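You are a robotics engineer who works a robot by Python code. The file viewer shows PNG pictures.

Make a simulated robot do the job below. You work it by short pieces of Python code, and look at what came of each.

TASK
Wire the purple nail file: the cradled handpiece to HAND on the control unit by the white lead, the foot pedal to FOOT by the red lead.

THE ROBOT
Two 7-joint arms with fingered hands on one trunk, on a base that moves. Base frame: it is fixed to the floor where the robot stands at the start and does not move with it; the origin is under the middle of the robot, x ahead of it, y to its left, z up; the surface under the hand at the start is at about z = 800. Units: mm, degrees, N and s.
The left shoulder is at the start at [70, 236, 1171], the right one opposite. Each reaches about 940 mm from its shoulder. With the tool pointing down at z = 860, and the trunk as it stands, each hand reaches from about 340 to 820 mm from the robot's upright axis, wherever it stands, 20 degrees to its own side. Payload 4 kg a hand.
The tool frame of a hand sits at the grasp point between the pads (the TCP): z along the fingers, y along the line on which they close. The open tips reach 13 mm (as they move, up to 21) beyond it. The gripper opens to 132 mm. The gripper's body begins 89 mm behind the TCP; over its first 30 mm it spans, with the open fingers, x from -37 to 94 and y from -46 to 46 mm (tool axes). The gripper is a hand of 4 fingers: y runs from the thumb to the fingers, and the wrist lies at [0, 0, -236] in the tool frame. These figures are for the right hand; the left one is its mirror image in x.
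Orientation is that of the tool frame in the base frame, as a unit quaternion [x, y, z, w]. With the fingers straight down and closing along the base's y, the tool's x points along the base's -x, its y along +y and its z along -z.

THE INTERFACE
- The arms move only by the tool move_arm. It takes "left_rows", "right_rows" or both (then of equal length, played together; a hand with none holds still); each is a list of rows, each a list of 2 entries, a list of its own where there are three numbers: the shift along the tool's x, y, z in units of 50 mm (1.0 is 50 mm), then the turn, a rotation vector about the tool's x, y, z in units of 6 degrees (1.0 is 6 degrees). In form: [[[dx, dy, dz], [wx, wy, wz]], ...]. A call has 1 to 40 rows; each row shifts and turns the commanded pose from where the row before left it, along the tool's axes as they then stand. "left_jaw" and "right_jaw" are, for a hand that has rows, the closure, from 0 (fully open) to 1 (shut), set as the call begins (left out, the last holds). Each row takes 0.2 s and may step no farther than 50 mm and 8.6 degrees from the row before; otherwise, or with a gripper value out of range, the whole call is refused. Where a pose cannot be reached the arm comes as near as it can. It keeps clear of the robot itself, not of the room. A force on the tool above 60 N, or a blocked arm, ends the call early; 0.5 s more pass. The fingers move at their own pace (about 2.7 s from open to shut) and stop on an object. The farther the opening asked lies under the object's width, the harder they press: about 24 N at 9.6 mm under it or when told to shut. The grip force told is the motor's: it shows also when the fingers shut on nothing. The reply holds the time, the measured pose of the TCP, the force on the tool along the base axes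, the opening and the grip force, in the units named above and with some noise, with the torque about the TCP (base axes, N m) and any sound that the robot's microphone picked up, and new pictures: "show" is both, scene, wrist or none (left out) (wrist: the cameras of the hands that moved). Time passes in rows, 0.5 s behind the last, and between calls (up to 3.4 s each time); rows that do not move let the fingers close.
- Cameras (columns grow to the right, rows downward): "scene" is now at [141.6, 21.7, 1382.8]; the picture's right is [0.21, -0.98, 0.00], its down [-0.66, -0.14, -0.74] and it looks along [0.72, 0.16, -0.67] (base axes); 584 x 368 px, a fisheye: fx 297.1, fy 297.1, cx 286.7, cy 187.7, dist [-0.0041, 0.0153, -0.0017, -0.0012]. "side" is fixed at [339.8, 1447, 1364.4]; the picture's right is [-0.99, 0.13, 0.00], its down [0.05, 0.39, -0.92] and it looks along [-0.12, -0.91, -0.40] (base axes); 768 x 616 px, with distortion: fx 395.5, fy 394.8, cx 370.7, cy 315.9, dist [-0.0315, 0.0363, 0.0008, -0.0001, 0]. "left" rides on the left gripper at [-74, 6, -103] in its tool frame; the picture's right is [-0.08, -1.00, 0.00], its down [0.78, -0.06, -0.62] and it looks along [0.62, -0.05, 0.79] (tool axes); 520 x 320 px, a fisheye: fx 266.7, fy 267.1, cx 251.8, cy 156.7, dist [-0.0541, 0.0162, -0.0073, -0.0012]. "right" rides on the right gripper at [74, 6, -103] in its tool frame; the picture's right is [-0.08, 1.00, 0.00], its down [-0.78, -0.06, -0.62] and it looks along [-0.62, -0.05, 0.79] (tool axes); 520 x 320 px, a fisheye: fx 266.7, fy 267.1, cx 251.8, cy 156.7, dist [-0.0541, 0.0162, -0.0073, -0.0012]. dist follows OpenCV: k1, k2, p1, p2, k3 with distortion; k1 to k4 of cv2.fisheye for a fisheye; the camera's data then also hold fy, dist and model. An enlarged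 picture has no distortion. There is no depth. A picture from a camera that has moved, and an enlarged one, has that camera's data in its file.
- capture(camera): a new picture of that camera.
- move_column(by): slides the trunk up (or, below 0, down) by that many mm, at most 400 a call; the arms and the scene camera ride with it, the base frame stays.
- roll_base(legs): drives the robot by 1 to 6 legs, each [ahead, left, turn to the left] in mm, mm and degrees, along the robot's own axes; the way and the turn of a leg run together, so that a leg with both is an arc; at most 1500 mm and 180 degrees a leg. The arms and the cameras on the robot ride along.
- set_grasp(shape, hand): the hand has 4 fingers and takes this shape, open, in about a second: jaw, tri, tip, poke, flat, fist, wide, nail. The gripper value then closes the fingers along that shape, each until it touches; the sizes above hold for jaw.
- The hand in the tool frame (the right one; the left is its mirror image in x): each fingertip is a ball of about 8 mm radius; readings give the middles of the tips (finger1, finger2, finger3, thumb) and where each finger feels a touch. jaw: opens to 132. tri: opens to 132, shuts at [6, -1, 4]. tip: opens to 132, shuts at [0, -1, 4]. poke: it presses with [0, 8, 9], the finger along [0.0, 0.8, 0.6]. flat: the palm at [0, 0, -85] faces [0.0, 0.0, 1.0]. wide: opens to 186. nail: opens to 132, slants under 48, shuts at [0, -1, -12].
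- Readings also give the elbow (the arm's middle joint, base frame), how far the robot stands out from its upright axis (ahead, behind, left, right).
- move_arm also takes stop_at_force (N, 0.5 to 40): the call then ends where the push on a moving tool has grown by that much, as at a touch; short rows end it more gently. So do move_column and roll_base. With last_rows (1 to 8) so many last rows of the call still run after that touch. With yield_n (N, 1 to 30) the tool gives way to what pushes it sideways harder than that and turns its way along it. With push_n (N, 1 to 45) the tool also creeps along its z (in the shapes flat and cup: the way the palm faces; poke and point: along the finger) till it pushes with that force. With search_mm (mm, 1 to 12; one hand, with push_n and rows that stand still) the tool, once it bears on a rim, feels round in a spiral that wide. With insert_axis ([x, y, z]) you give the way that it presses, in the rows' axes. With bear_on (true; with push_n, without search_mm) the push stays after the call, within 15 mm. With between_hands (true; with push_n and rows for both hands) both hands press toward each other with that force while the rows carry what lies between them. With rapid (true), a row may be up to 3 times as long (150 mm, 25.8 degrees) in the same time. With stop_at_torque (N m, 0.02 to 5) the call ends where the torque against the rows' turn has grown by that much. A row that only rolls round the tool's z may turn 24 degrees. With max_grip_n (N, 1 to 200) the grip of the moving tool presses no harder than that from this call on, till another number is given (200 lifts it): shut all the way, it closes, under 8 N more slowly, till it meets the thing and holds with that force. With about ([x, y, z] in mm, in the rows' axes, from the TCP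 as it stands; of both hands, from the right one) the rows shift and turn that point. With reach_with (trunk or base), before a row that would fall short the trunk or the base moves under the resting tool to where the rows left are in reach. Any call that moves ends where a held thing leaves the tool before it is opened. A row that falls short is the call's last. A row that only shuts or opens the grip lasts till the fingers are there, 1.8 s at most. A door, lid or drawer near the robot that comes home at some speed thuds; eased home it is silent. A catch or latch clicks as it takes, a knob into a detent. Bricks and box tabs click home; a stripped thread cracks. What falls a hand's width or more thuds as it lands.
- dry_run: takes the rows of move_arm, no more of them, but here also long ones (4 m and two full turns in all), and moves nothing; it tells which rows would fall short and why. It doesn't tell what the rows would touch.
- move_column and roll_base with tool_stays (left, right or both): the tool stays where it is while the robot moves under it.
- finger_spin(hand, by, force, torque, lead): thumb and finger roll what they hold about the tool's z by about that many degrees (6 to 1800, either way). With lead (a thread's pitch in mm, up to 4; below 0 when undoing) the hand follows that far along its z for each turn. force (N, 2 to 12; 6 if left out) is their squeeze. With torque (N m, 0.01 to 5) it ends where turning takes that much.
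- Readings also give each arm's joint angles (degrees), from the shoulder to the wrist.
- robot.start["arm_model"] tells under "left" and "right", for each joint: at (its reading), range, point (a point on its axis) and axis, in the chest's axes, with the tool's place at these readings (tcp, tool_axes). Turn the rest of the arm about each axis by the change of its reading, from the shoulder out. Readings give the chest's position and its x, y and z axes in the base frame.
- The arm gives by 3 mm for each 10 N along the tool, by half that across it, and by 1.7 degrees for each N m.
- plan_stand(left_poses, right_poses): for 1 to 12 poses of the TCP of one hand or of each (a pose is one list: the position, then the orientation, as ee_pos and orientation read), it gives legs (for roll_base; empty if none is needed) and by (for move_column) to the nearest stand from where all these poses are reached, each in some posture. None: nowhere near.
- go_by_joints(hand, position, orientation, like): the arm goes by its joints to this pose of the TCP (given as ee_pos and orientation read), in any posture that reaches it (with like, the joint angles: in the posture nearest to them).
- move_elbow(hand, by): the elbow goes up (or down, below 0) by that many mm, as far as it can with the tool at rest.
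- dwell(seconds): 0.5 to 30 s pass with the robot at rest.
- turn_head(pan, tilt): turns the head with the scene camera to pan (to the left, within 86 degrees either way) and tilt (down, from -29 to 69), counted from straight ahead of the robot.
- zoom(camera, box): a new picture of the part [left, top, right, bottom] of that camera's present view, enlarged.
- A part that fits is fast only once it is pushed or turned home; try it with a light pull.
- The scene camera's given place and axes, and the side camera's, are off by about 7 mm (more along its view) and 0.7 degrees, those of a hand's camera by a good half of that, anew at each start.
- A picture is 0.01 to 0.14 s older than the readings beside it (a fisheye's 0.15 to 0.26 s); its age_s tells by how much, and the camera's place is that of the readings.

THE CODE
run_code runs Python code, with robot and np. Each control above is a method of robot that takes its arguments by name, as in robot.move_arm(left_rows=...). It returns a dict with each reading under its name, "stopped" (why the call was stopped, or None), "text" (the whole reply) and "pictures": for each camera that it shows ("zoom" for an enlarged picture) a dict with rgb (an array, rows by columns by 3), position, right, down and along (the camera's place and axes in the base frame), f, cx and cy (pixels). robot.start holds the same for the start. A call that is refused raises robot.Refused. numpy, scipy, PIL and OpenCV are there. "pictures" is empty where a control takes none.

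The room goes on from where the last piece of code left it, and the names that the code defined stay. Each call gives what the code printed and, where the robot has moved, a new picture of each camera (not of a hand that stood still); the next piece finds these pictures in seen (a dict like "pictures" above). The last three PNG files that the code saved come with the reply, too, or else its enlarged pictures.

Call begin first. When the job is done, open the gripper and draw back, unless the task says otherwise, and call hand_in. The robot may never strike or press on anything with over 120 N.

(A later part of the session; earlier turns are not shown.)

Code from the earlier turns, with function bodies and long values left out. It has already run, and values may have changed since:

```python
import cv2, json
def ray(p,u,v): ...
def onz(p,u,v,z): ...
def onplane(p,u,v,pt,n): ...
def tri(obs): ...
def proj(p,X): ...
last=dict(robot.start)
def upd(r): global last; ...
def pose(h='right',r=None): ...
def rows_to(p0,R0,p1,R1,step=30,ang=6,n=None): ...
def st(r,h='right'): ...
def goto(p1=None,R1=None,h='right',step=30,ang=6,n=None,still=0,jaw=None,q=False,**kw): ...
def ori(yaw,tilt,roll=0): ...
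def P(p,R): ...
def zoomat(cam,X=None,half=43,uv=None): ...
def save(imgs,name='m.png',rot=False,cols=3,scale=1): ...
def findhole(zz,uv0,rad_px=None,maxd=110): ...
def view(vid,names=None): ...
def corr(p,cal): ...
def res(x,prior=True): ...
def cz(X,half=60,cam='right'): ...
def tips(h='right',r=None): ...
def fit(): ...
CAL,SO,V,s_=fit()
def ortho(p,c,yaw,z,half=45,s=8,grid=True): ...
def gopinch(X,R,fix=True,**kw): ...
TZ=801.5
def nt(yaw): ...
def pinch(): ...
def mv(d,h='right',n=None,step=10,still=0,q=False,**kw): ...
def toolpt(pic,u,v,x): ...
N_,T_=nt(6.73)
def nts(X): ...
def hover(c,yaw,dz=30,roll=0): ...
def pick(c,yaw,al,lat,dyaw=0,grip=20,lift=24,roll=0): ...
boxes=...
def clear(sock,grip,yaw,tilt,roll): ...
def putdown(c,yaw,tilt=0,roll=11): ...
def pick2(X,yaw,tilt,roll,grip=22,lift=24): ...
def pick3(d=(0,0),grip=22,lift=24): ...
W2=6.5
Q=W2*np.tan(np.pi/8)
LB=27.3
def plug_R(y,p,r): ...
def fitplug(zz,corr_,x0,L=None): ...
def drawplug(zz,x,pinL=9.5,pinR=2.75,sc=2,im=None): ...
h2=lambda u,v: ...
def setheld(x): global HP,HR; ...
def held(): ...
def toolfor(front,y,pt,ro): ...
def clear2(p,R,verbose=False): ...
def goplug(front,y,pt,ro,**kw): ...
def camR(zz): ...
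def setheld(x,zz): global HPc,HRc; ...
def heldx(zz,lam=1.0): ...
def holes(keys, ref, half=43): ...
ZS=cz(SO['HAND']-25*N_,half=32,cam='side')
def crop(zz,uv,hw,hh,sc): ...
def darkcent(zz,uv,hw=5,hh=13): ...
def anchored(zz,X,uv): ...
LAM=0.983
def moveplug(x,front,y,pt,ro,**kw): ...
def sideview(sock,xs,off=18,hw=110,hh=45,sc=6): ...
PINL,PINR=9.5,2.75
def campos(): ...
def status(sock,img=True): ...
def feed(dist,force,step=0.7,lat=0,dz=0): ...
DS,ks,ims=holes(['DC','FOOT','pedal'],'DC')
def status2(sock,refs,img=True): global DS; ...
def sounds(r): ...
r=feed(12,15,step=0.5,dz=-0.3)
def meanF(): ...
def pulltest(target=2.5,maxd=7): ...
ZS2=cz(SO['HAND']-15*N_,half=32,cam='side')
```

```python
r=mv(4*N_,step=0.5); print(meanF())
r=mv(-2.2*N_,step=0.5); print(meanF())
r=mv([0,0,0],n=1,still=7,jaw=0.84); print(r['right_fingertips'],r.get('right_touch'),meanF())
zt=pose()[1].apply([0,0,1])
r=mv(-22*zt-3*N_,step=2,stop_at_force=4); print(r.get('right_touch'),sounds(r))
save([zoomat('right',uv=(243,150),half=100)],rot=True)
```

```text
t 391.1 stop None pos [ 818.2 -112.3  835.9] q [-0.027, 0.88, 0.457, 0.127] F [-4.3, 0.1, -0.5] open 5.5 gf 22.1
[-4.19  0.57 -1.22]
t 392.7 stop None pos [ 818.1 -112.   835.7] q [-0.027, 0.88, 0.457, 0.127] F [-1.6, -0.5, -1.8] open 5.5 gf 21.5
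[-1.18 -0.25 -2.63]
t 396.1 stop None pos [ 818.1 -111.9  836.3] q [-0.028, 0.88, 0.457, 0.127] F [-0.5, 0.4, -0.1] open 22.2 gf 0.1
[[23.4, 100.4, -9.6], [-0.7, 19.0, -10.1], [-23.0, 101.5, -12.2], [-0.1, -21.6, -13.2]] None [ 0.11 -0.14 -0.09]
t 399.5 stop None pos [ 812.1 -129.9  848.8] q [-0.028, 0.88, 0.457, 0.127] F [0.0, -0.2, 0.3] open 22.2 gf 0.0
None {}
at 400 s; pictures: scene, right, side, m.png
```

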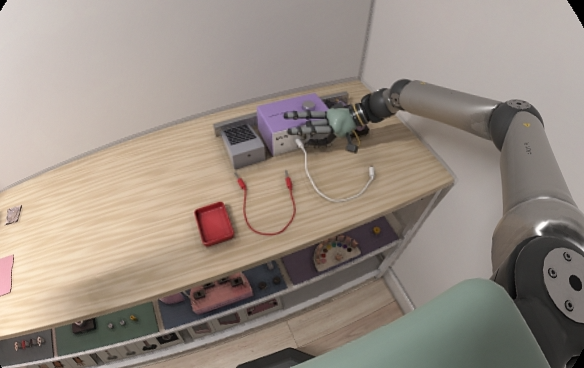

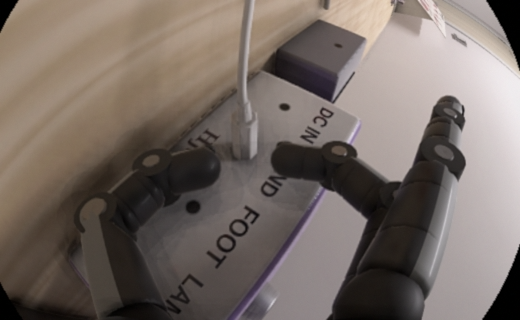

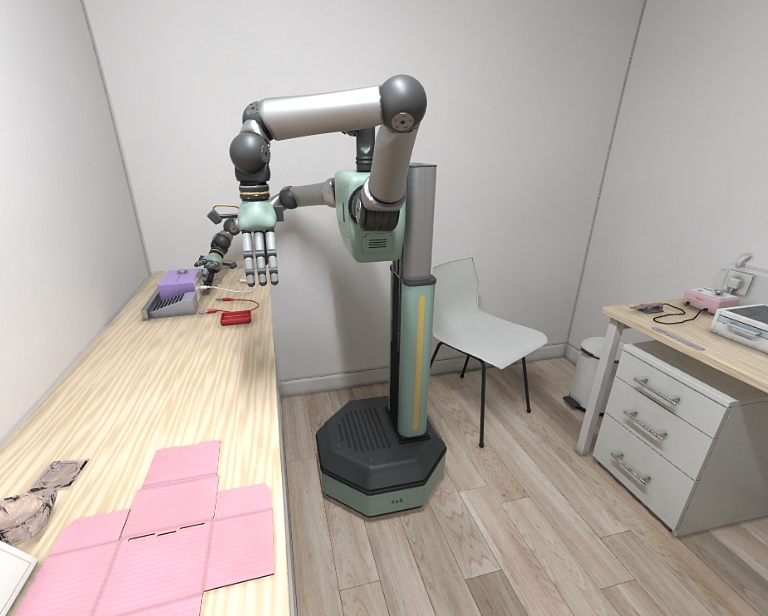

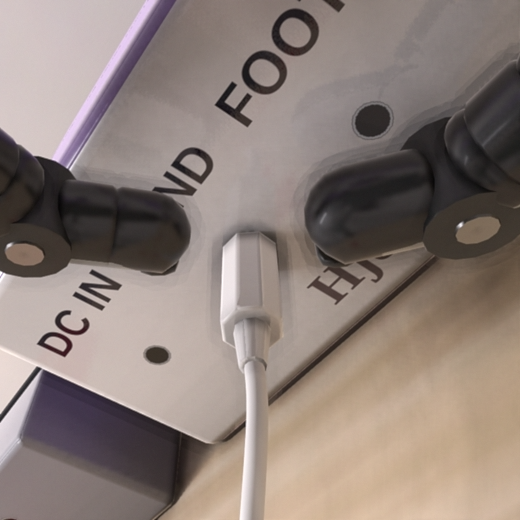

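```python
PIN=np.array([0,-1.0,-11.7])
r=mv(-25*N_+[0,0,25],step=5,stop_at_force=5)
r=gopinch([745,-160,905],ori(8,5,10),fix=False,step=10,ang=4,jaw=0.8)
print(last['right_joint angles'],last['right_elbow'])
zs1=cz([680,-275,807],half=40,cam='scene')
save([ortho(zs1,[680,-275],-25,807)])
```

```text
t 401.6 stop None pos [ 787.1 -130.9  873.7] q [-0.028, 0.88, 0.457, 0.127] F [0.1, 0.4, 0.5] open 22.2 gf 0.2
t 404.5 stop None pos [ 745.2 -158.2  893.5] q [-0.064, 0.993, 0.088, 0.037] F [-0.2, -0.2, -0.1] open 25.3 gf 0.1
[108.9, 51.2, -118.0, 90.3, -66.6, 16.6, 38.2] [479.7, -354.4, 1261.1]
at 404 s; pictures: scene, right, side, m.png
```

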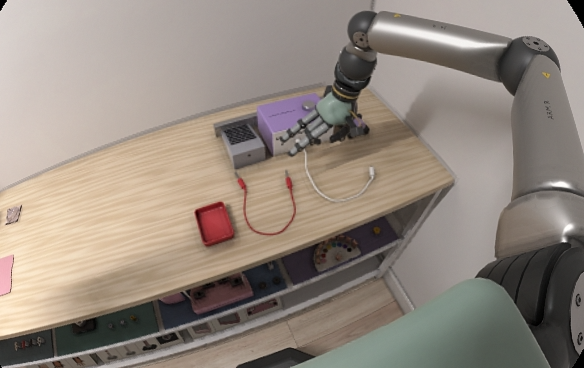

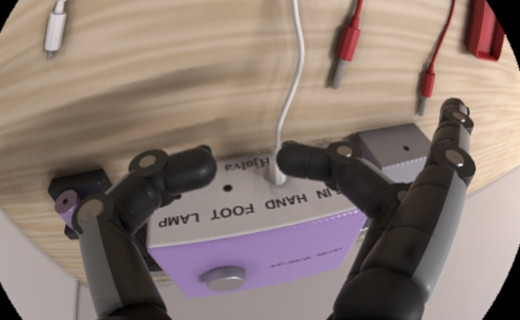

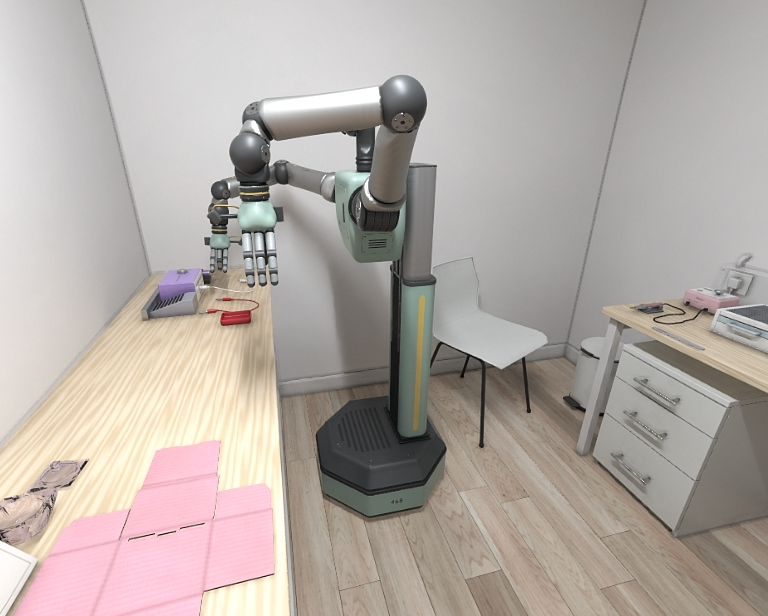

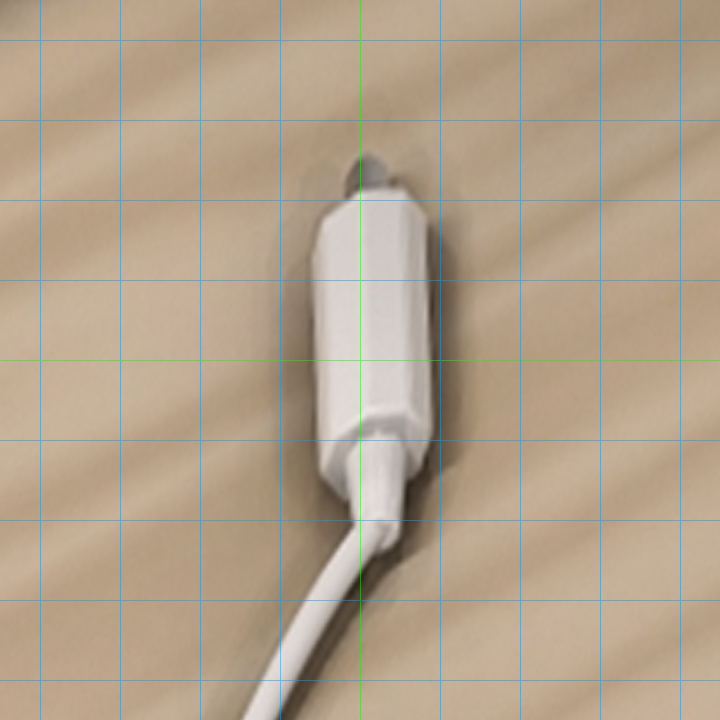

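```python
r=gopinch([790,-318,925],ori(7,0,-8),fix=False,step=15,still=6,jaw=0.3)
print(last['right_joint angles'],last['right_elbow'])
zh=cz(SO['hp']+40*N_,half=70)
save([zh['rgb'][::-1,::-1],ortho(zh,SO['hp']+45*N_,6.73,840.8,half=70,s=6)])
```

```text
t 408.1 stop None pos [ 791.4 -318.4  914.9] q [-0.063, 0.995, -0.071, 0.005] F [0.5, -0.3, -0.3] open 88.5 gf 0.0
[112.3, 42.1, -131.2, 64.8, -75.9, 17.9, 17.9] [502.6, -309.6, 1283.0]
at 408 s; pictures: scene, right, side, m.png
```

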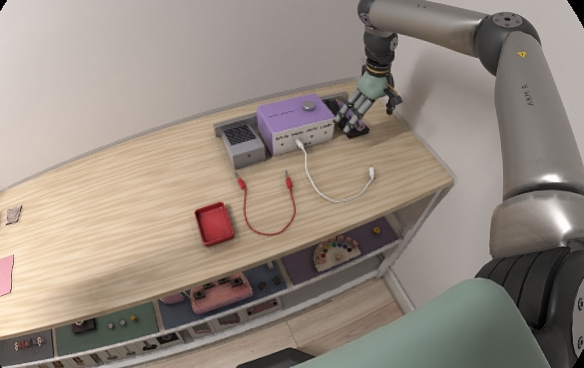

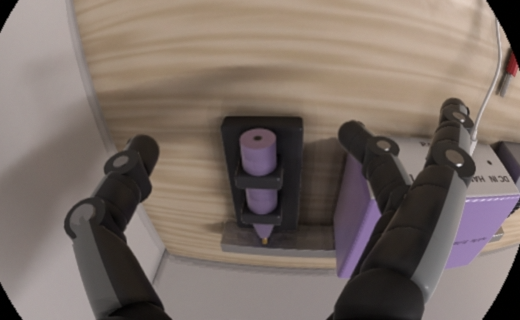

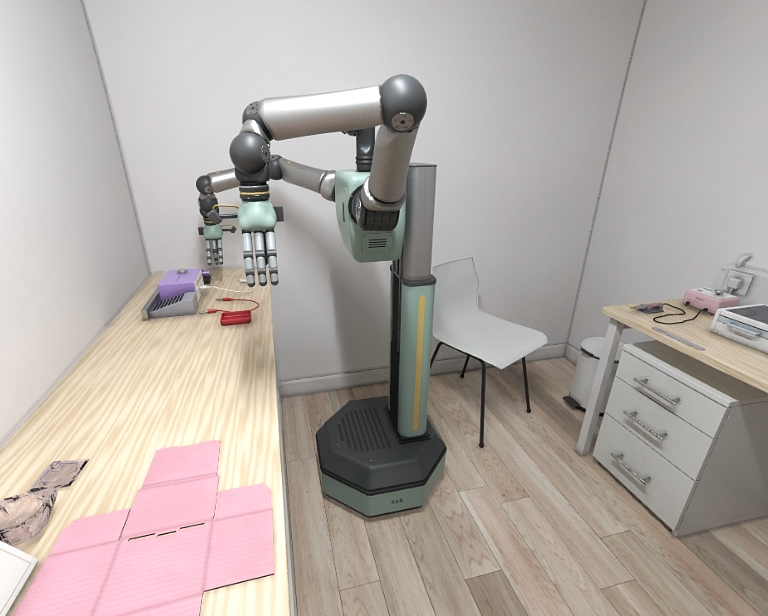

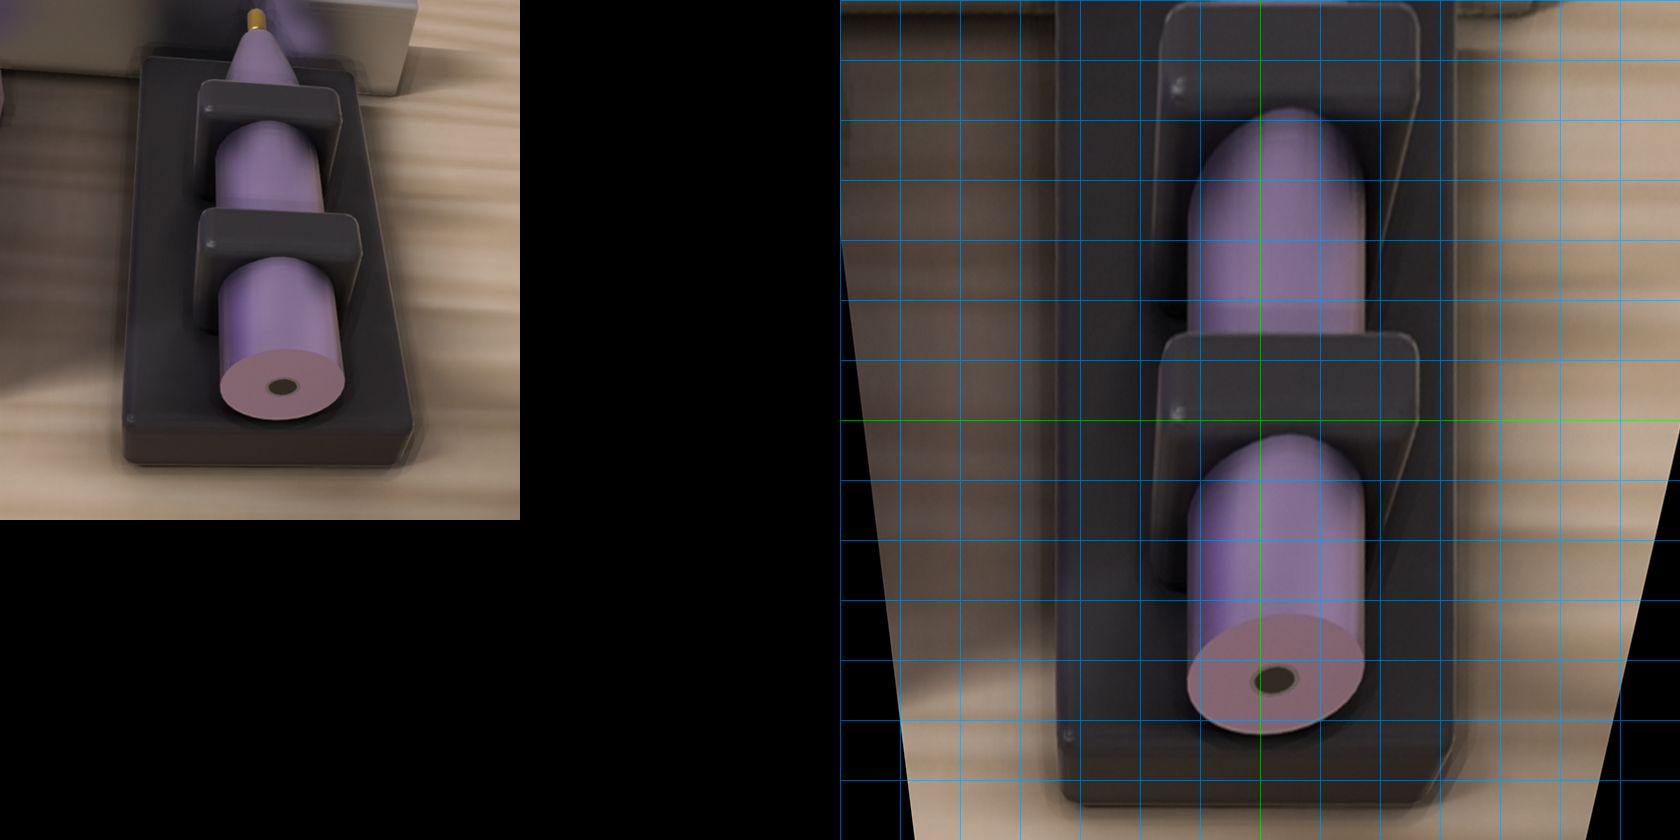

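```python
c=[680,-277]; yw=-23
r=gopinch([700,-280,890],ori(yw+5,0,0),fix=False,step=12,jaw=0.8,still=3)
print(last['right_joint angles'],last['right_elbow'])
gopinch([c[0],c[1],TZ+39],ori(yw+5,0,0),fix=False,still=6)
print(last['right_joint angles'],last['right_elbow'],last['right_opening'])
def campinch():
    q=robot.capture(camera='right')['pictures']['right']; R=pose()[1]
    return q['position']+R.apply(PIN-np.array([74,6,-103.])), R.inv().apply(q['position']-pose()[0])
zz=cz([c[0],c[1],807],half=100); print(pinch(),campinch())
save([zz['rgb'][::-1,::-1],ortho(zz,c,yw,807)])
```

```text
t 410.8 stop None pos [ 698.6 -280.1  877.7] q [0.16, 0.987, 0.0, 0.0] F [0.1, 0.7, -0.4] open 26.9 gf 0.1
[111.1, 59.5, -121.9, 90.9, -76.2, 10.3, 53.5] [439.8, -390.3, 1254.3]
t 412.5 stop None pos [ 681.3 -273.4  830.8] q [0.154, 0.988, 0.0, -0.001] F [-1.0, -0.2, 0.2] open 26.9 gf 0.1
[107.3, 60.8, -124.3, 94.3, -70.3, 6.9, 55.6] [438.6, -397.0, 1235.2] 26.9
[ 681.02 -274.36  842.5 ] (array([ 680.68, -275.56,  841.66]), array([  73.96,    4.75, -102.16]))
at 413 s; pictures: scene, right, side, m.png
```

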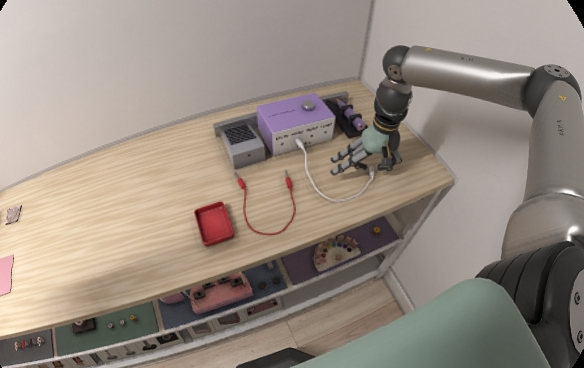

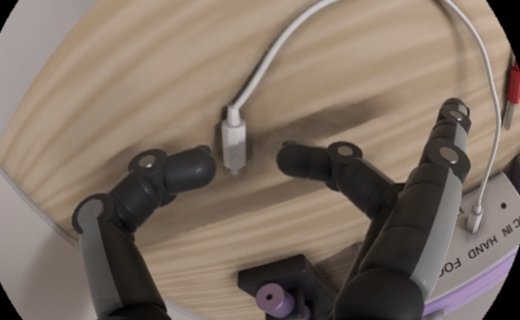

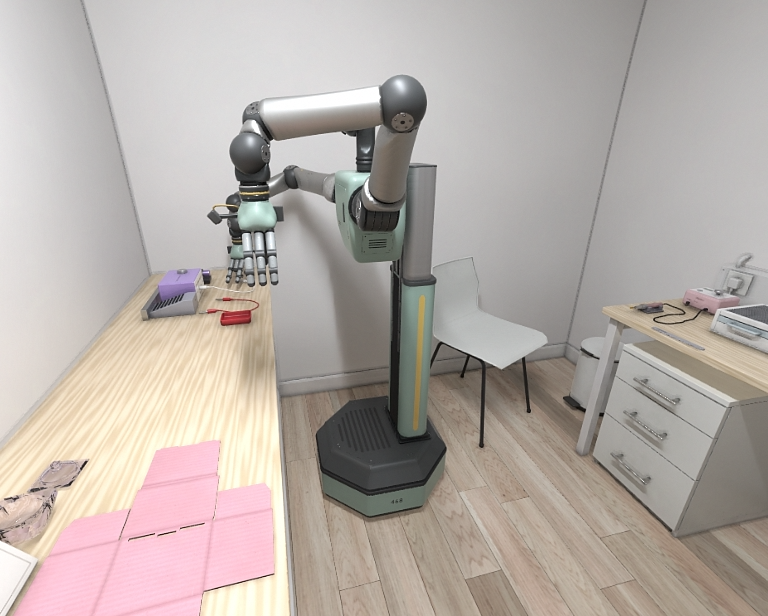

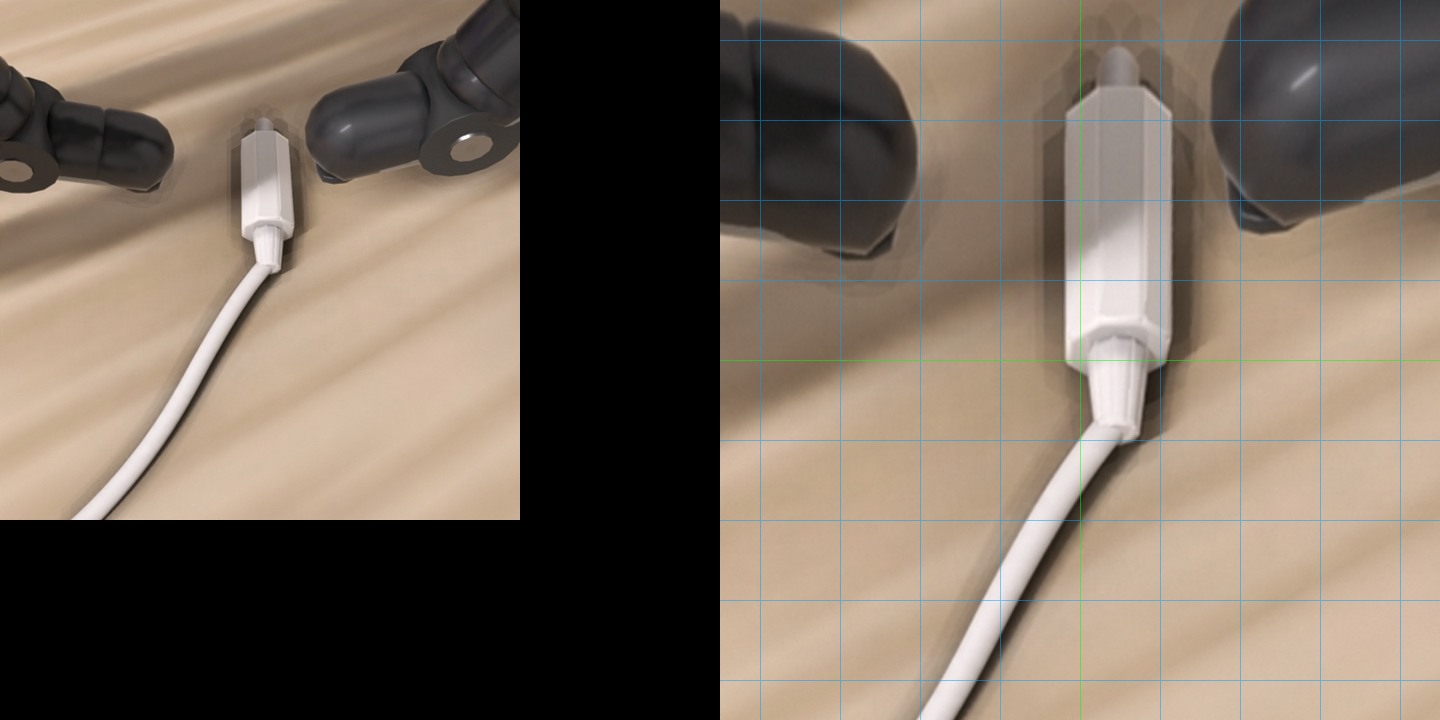

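```python
def over(c,yw,al,lat,z=None):
    n_,t_=nt(yw); X=np.array([c[0],c[1],TZ+21])+al*n_+lat*t_
    mv(X-campinch()[0],step=8,still=4)
    z0=corr(zoomat('right',uv=(243,160),half=80),CAL); cp=campinch()[0]; print(cp)
    save([z0['rgb'][::-1,::-1],ortho(z0,cp,yw,807)])
over(c,yw,10,-4.8)
```

```text
t 414.0 stop None pos [ 687.7 -283.9  809.2] q [0.154, 0.988, 0.0, 0.0] F [-0.4, 0.0, 0.2] open 26.9 gf 0.1
[ 686.36 -284.79  822.  ]
at 414 s; pictures: scene, right, side, m.png
```

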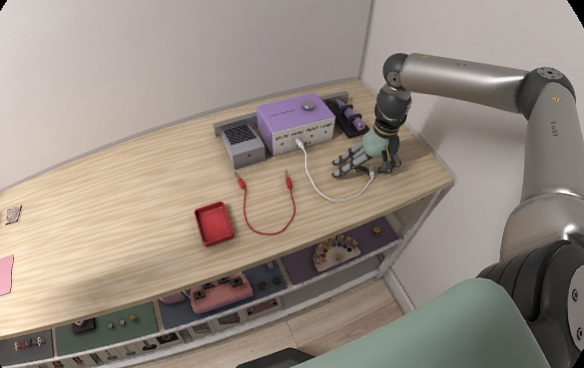

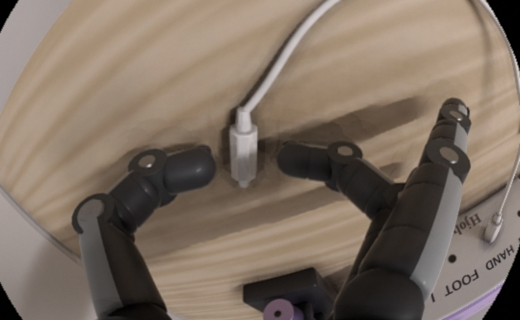

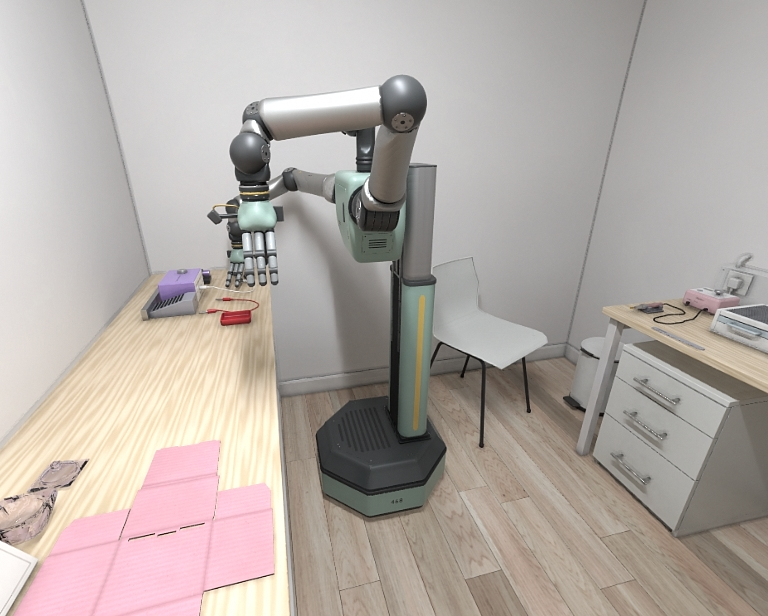

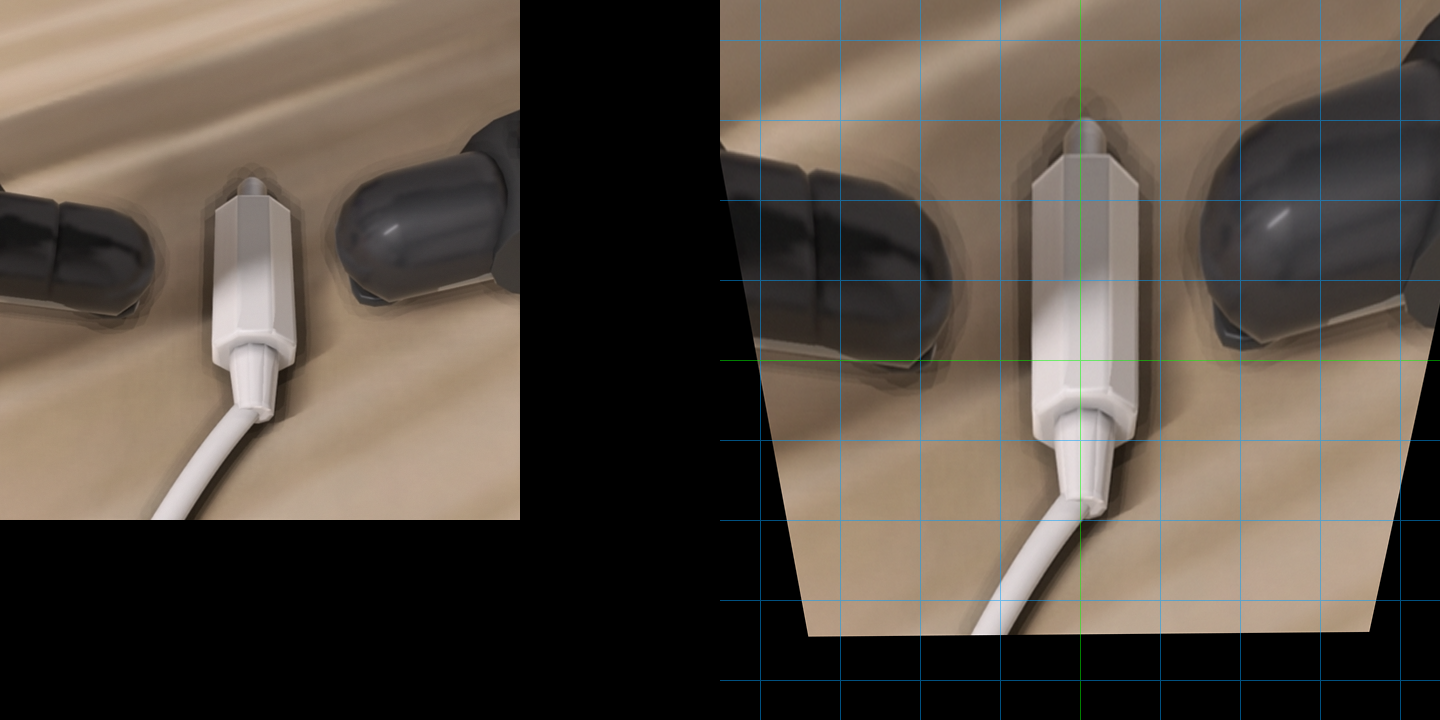

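```python
pick3((0,-0.5),lift=30)
H=corr(zoomat('right',uv=(243,165),half=43),CAL); save([H],'s.png',scale=2)
```

```text
touch [ 688.72 -285.88  808.4 ] stopped in row 11 (right hand): the force on the tool changed by as much as was asked; the commanded pose now lies on the row's line, as far along as the tool got None
[ 688.69 -285.78  808.1 ] [None, [-0.3, 17.7, -3.8], None, [0.0, -22.8, -3.2]]
t 419.6 stop None pos [ 689.7 -282.9  798. ] q [0.154, 0.988, 0.007, 0.002] F [0.3, 2.0, 4.9] open 9.2 gf 5.0
[[23.8, 95.5, -7.3], [0.4, 11.1, -10.6], [-23.6, 96.1, -6.6], [0.1, -15.8, -13.1]]
t 421.0 stop None pos [ 688.8 -281.5  799.9] q [0.153, 0.988, 0.012, 0.004] F [1.4, 2.8, 7.8] open 7.1 gf 21.9
[[22.4, 90.9, -3.8], [-0.2, 10.0, -11.0], [-22.8, 92.2, -3.4], [-0.1, -14.5, -13.7]] [[22.9, 90.9, 2.4], [0.1, 5.4, -11.9], [-23.0, 92.1, 2.3], [0.5, -7.6, -13.0]]
t 422.6 stop None pos [ 688.  -283.9  825.4] q [0.153, 0.988, 0.002, -0.002] F [-0.2, -0.1, 0.3] open 7.1 gf 21.4
[[22.7, 78.2, 2.9], [-0.2, 10.0, -11.0], [-23.7, 83.9, 2.1], [-0.1, -14.5, -13.7]] [None, [0.0, 5.1, -12.6], None, [0.1, -8.4, -13.1]]
at 423 s; pictures: scene, right, side, m.png, s.png
```

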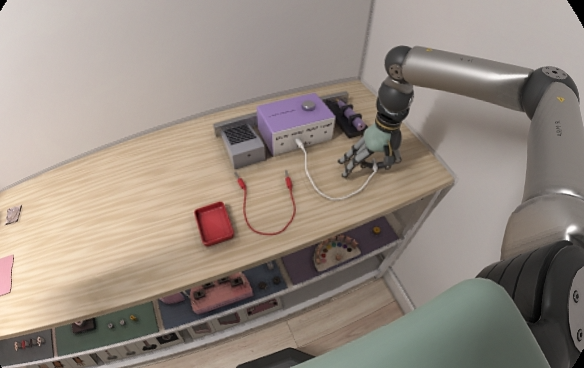

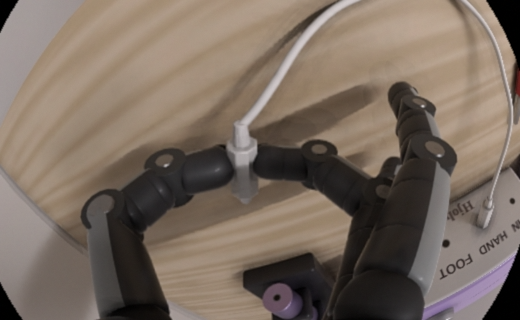

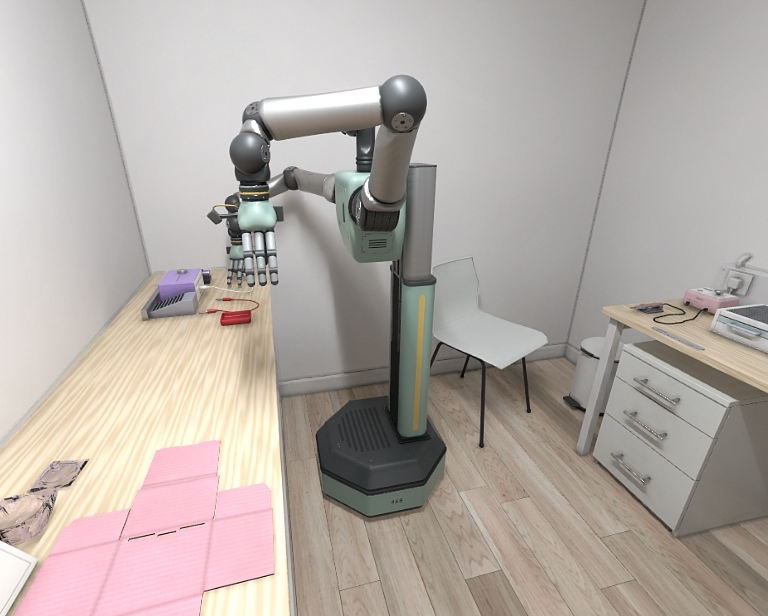

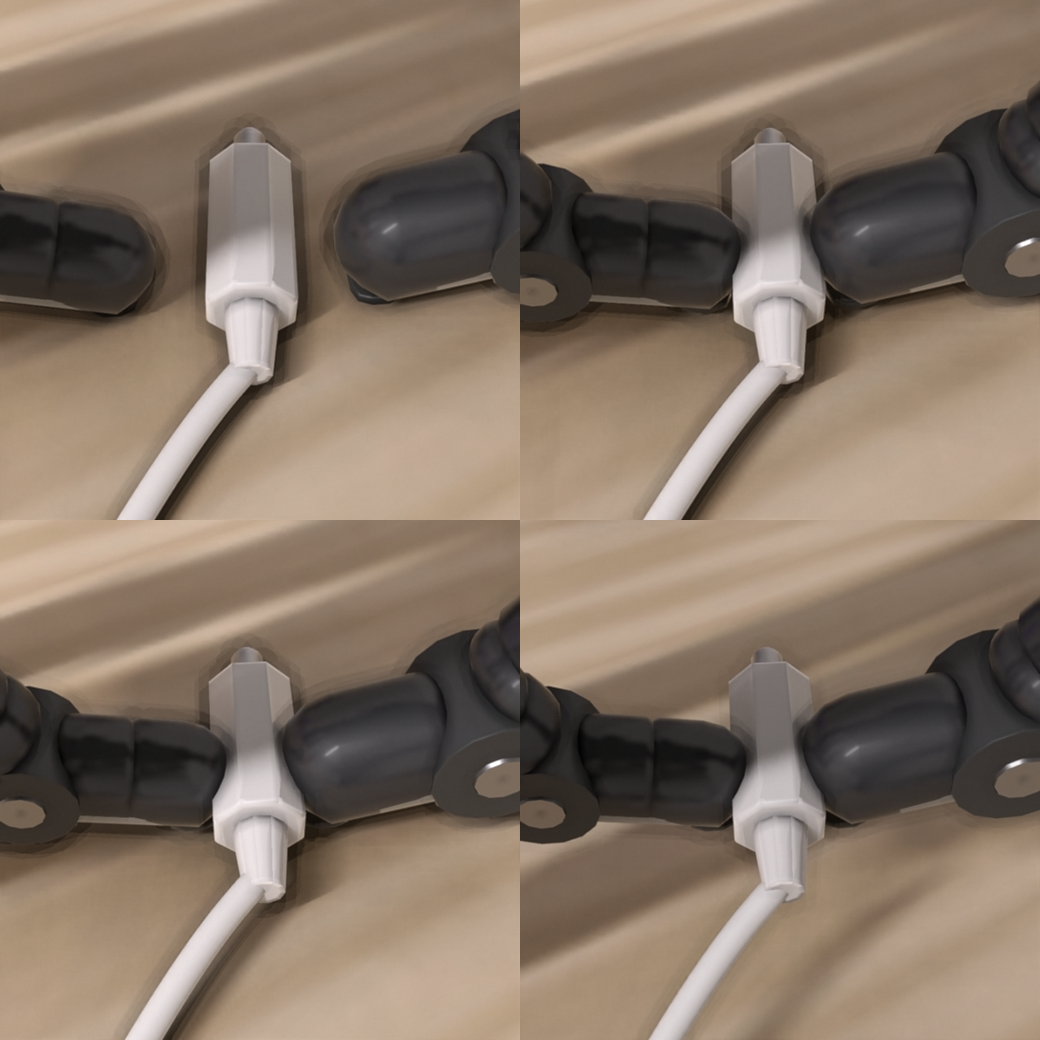

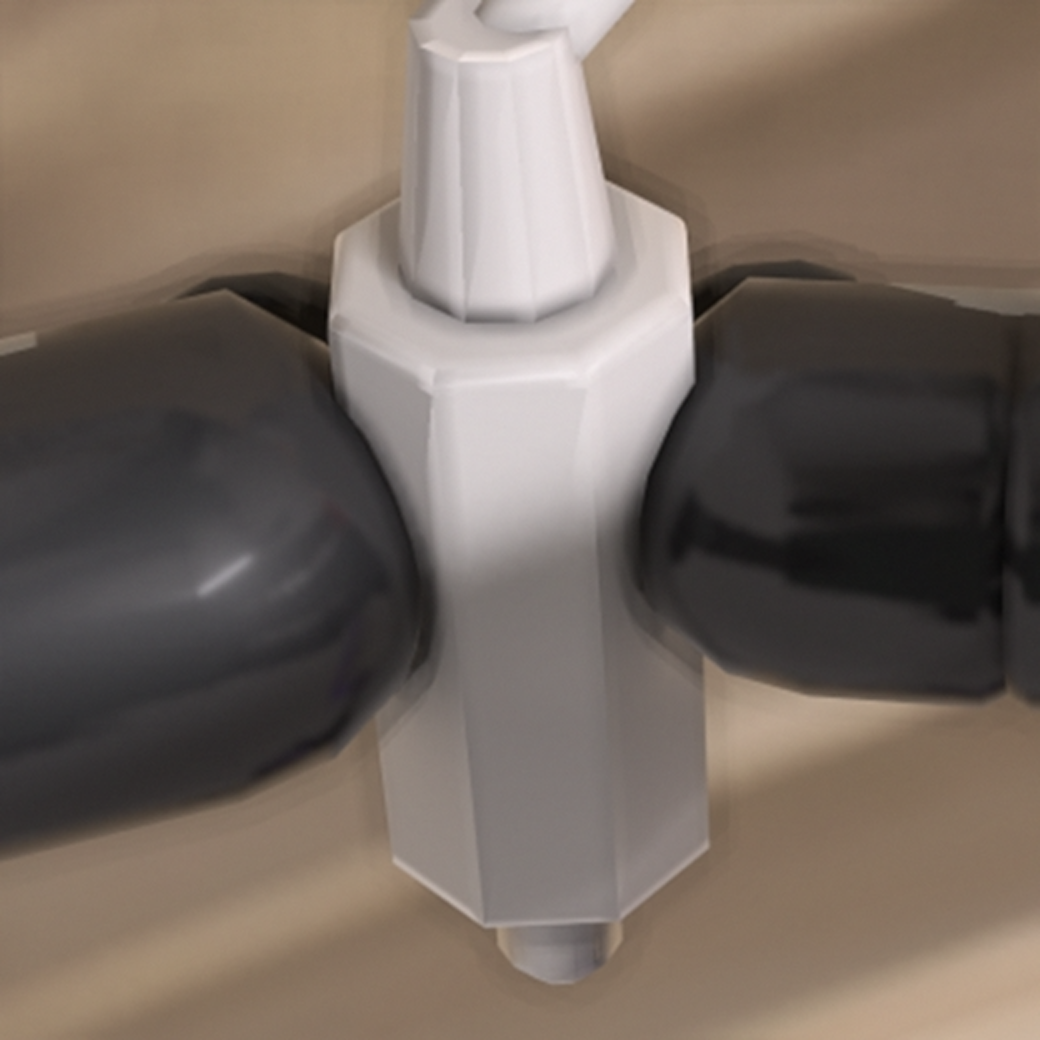

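```python
def fitheld(H,P,x0=None):
    keys=[[0,Q,W2],[0,-Q,W2],[0,W2,Q],[0,-W2,Q],[-LB,W2,-Q],[-LB,W2,Q],[-LB,-W2,-Q],[-LB,-W2,Q],[-LB,-Q,W2],[-LB,Q,W2]]
    cs=[(k,h2(*uv)) for k,uv in zip(keys,P) if uv is not None]
    x,e,sd=fitplug(H,cs,heldx(H) if x0 is None else x0); setheld(x,H); print('fit',x,'err',np.abs(e).max())
    global HP,HR
    R=pose()[1]; HR=R.inv()*plug_R(*x[3:6]); xl=heldx(H,LAM)
    HP=R.inv().apply(xl[:3]-robot.capture(camera='right')['pictures']['right']['position'])+np.array([74,6,-103.])
    print('front in tool',HP,'axis',HR.apply([1,0,0]),'pinch in plug',HR.inv().apply(np.array([0,-2,-11.5])-HP))
    return xl
x=fitheld(H,[(619,918),(486,924),(708,846),(394,861),(683,220),(692,312),(336,238),(330,333),(430,393),(587,387)])
boxes['unit']=([811,-325,800],[920,-142,889.5]); boxes['cradle']=([788,-445,800],[925,-383,822]); boxes['hp']=([793.5,-430,826],[900,-399,856])
for ro in [-8,-4,0,10]:
    print(ro,clear2(*toolfor(SO['hp'],6.73,0,ro)),'|',clear2(*toolfor(SO['hp']+8*N_,6.73,0,ro)))
p0,R0=pose(); p1,R1=toolfor(SO['hp']-45*N_+[0,0,3],6.73,0,-4); p2,_=toolfor(SO['hp']+12*N_,6.73,0,-4)
print(robot.dry_run(right_rows=rows_to(p0,R0,p1,R1)+rows_to(p1,R1,p2,R1,step=10))['text'])
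```

```text
fit [ 704.76 -291.79  835.18  -20.09   -1.34   -1.6 ] err 2.2181977235210297
front in tool [-17.49  -2.17 -10.72] axis [-1.   -0.04  0.02] pinch in plug [-17.49  -0.6    0.44]
-8 [(6.1, 'hp', 'th'), (8.3, 'table', 'f1'), (9.0, 'table', 'f3'), (9.3, 'hp', 'mid')] | [(-1.8, 'hp', 'th'), (1.3, 'hp', 'mid'), (4.1, 'unit', 'f3'), (8.3, 'table', 'f1')]
-4 [(6.2, 'hp', 'th'), (9.1, 'unit', 'f3'), (9.3, 'hp', 'mid'), (13.2, 'cradle', 'mid')] | [(-1.7, 'hp', 'th'), (1.3, 'hp', 'mid'), (2.9, 'unit', 'f3'), (9.8, 'cradle', 'mid')]
0 [(6.2, 'hp', 'th'), (8.6, 'unit', 'f3'), (9.3, 'hp', 'mid'), (13.1, 'cradle', 'th')] | [(-1.6, 'hp', 'th'), (1.3, 'hp', 'mid'), (2.1, 'unit', 'f3'), (10.3, 'cradle', 'th')]
10 [(6.3, 'hp', 'th'), (8.2, 'unit', 'f3'), (9.3, 'hp', 'mid'), (11.1, 'cradle', 'th')] | [(-1.5, 'hp', 'th'), (1.3, 'hp', 'mid'), (1.5, 'unit', 'f3'), (8.1, 'cradle', 'th')]
every row is in reach
right fingertips at the last pose, as now bent (base frame): [[796.0, -245.0, 824.0], [829.0, -308.0, 842.0], [841.0, -232.0, 826.0], [833.0, -331.0, 845.0]]
at 423 s; pictures: scene, side
```

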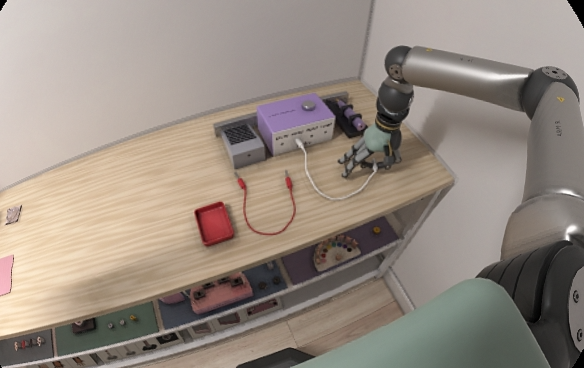

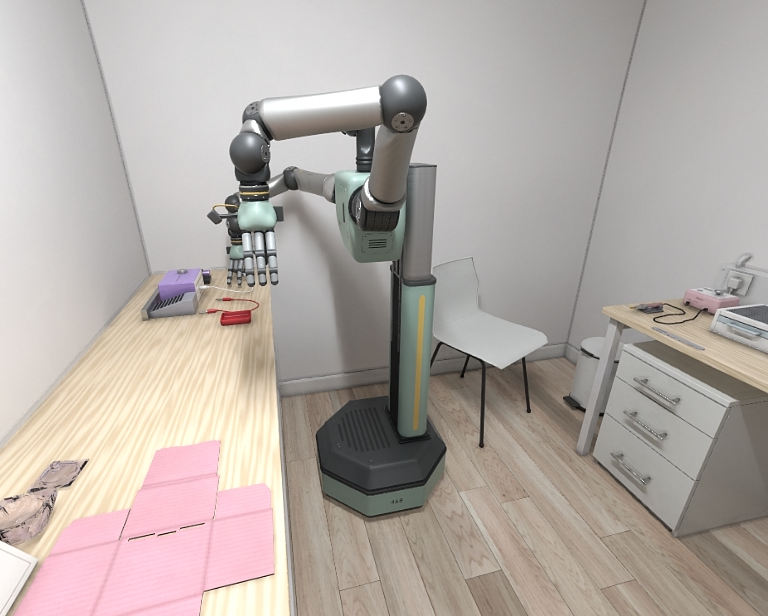

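```python
x=heldx(campos(),LAM)
r=moveplug(x,SO['hp']-40*N_+[0,0,1],6.73,0,-4,step=6,ang=2,stop_at_force=4)
print(last['right_joint angles'],last['right_elbow'])
upd(robot.dwell(seconds=1.2))
H=corr(zoomat('right',uv=(243,165),half=43),CAL)
zz=cz(SO['hp'],half=43); h_=findhole(zz,proj(zz,SO['hp']),rad_px=zz['f']*3.3/((SO['hp']-zz['position'])@zz['along'])); print(h_)
print(nts(onplane(zz,h_[1],h_[2],SO['hp'],N_)-SO['hp']))
save([drawplug(H,heldx(H)),cv2.resize(zz['rgb'],None,fx=1.5,fy=1.5)])
ZS=cz(SO['hp']-20*N_,half=32,cam='side'); save([ZS],'s.png',scale=1.5)
```

```text
t 427.0 stop None pos [ 780.5 -323.3  831. ] q [-0.08, 0.997, -0.019, 0.01] F [0.2, 0.6, 0.3] open 7.1 gf 21.9
[103.1, 47.1, -128.1, 64.5, -66.9, 17.6, 14.8] [498.0, -338.2, 1232.4]
(np.float64(15.702289020833133), np.float64(247.0581247348324), np.float64(251.24140857021638), np.float64(29.999034568862562), np.float64(25.02592181491825))
[-0.   -1.62  0.39]
at 428 s; pictures: scene, right, side, s.png
```

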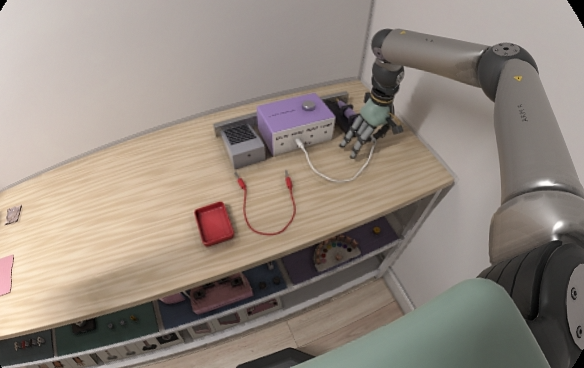

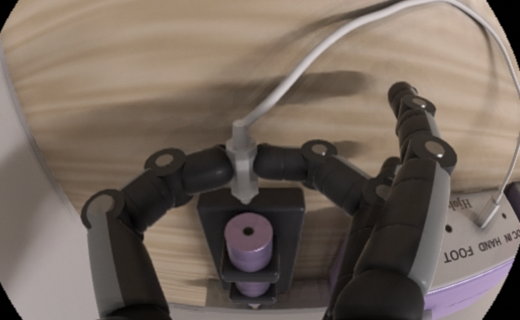

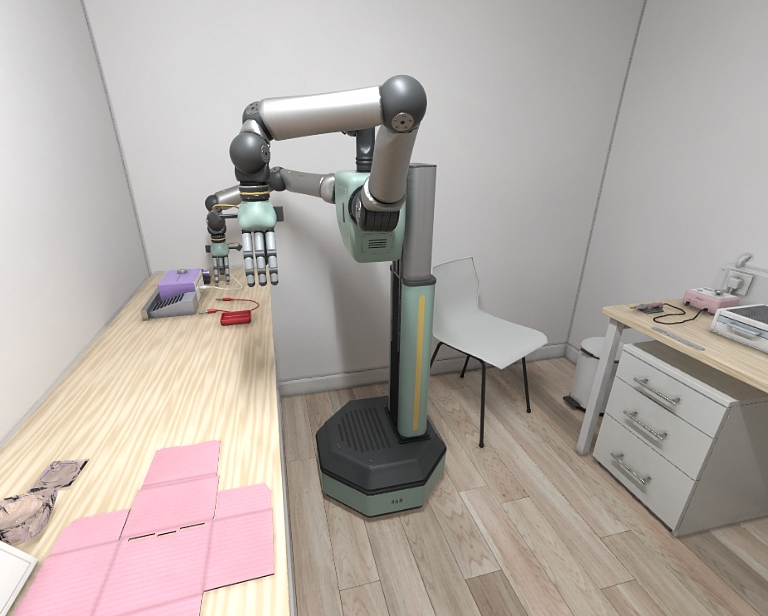

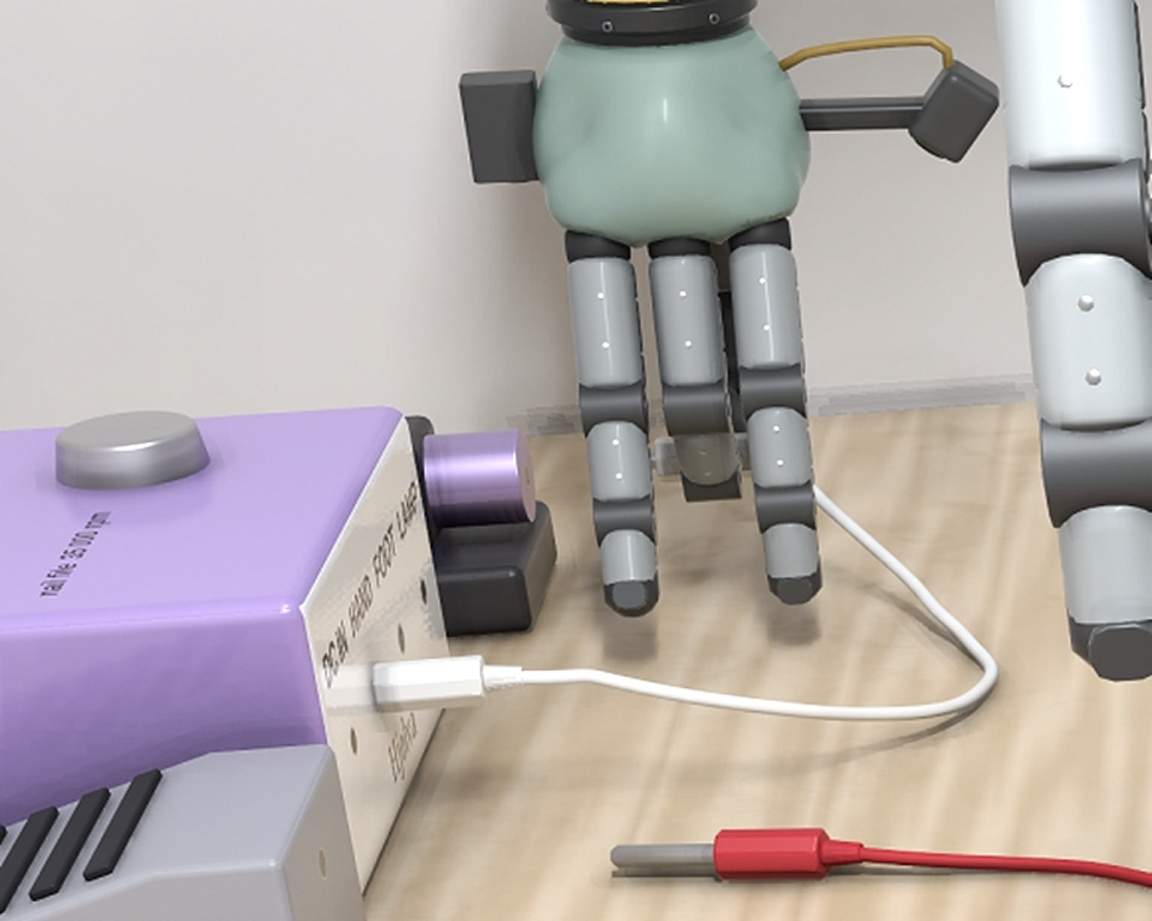

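```python
HOLE=onplane(zz,h_[1],h_[2],SO['hp'],N_)
x=heldx(H,LAM); print('plug-hole',nts(x[:3]-HOLE),x[3:])
def drawdisc(im,q,X,r,col=(255,0,0)):
    th=np.linspace(0,2*np.pi,41); P_=[proj(q,X+r*np.cos(a)*T_+r*np.sin(a)*np.array([0,0,1.])) for a in th]
    for a_,b_ in zip(P_[:-1],P_[1:]): cv2.line(im,tuple(np.round(a_).astype(int).tolist()),tuple(np.round(b_).astype(int).tolist()),col,1)
q=anchored(ZS,HOLE,(526/1.5-0.17,475/1.5-0.17))
cq=crop(q,proj(q,HOLE-25*N_),110,45,6)
im=drawplug(cq,x,sc=1); drawdisc(im,cq,HOLE,14.5); drawdisc(im,cq,HOLE+20*N_,14.5)
save([cq['rgb'],im],'s.png',cols=1)
save([drawplug(H,heldx(H))])
```

```text
plug-hole [-38.04   0.22   1.39] [ 6.74  0.05 -3.82]
at 428 s; pictures: s.png, m.png
```

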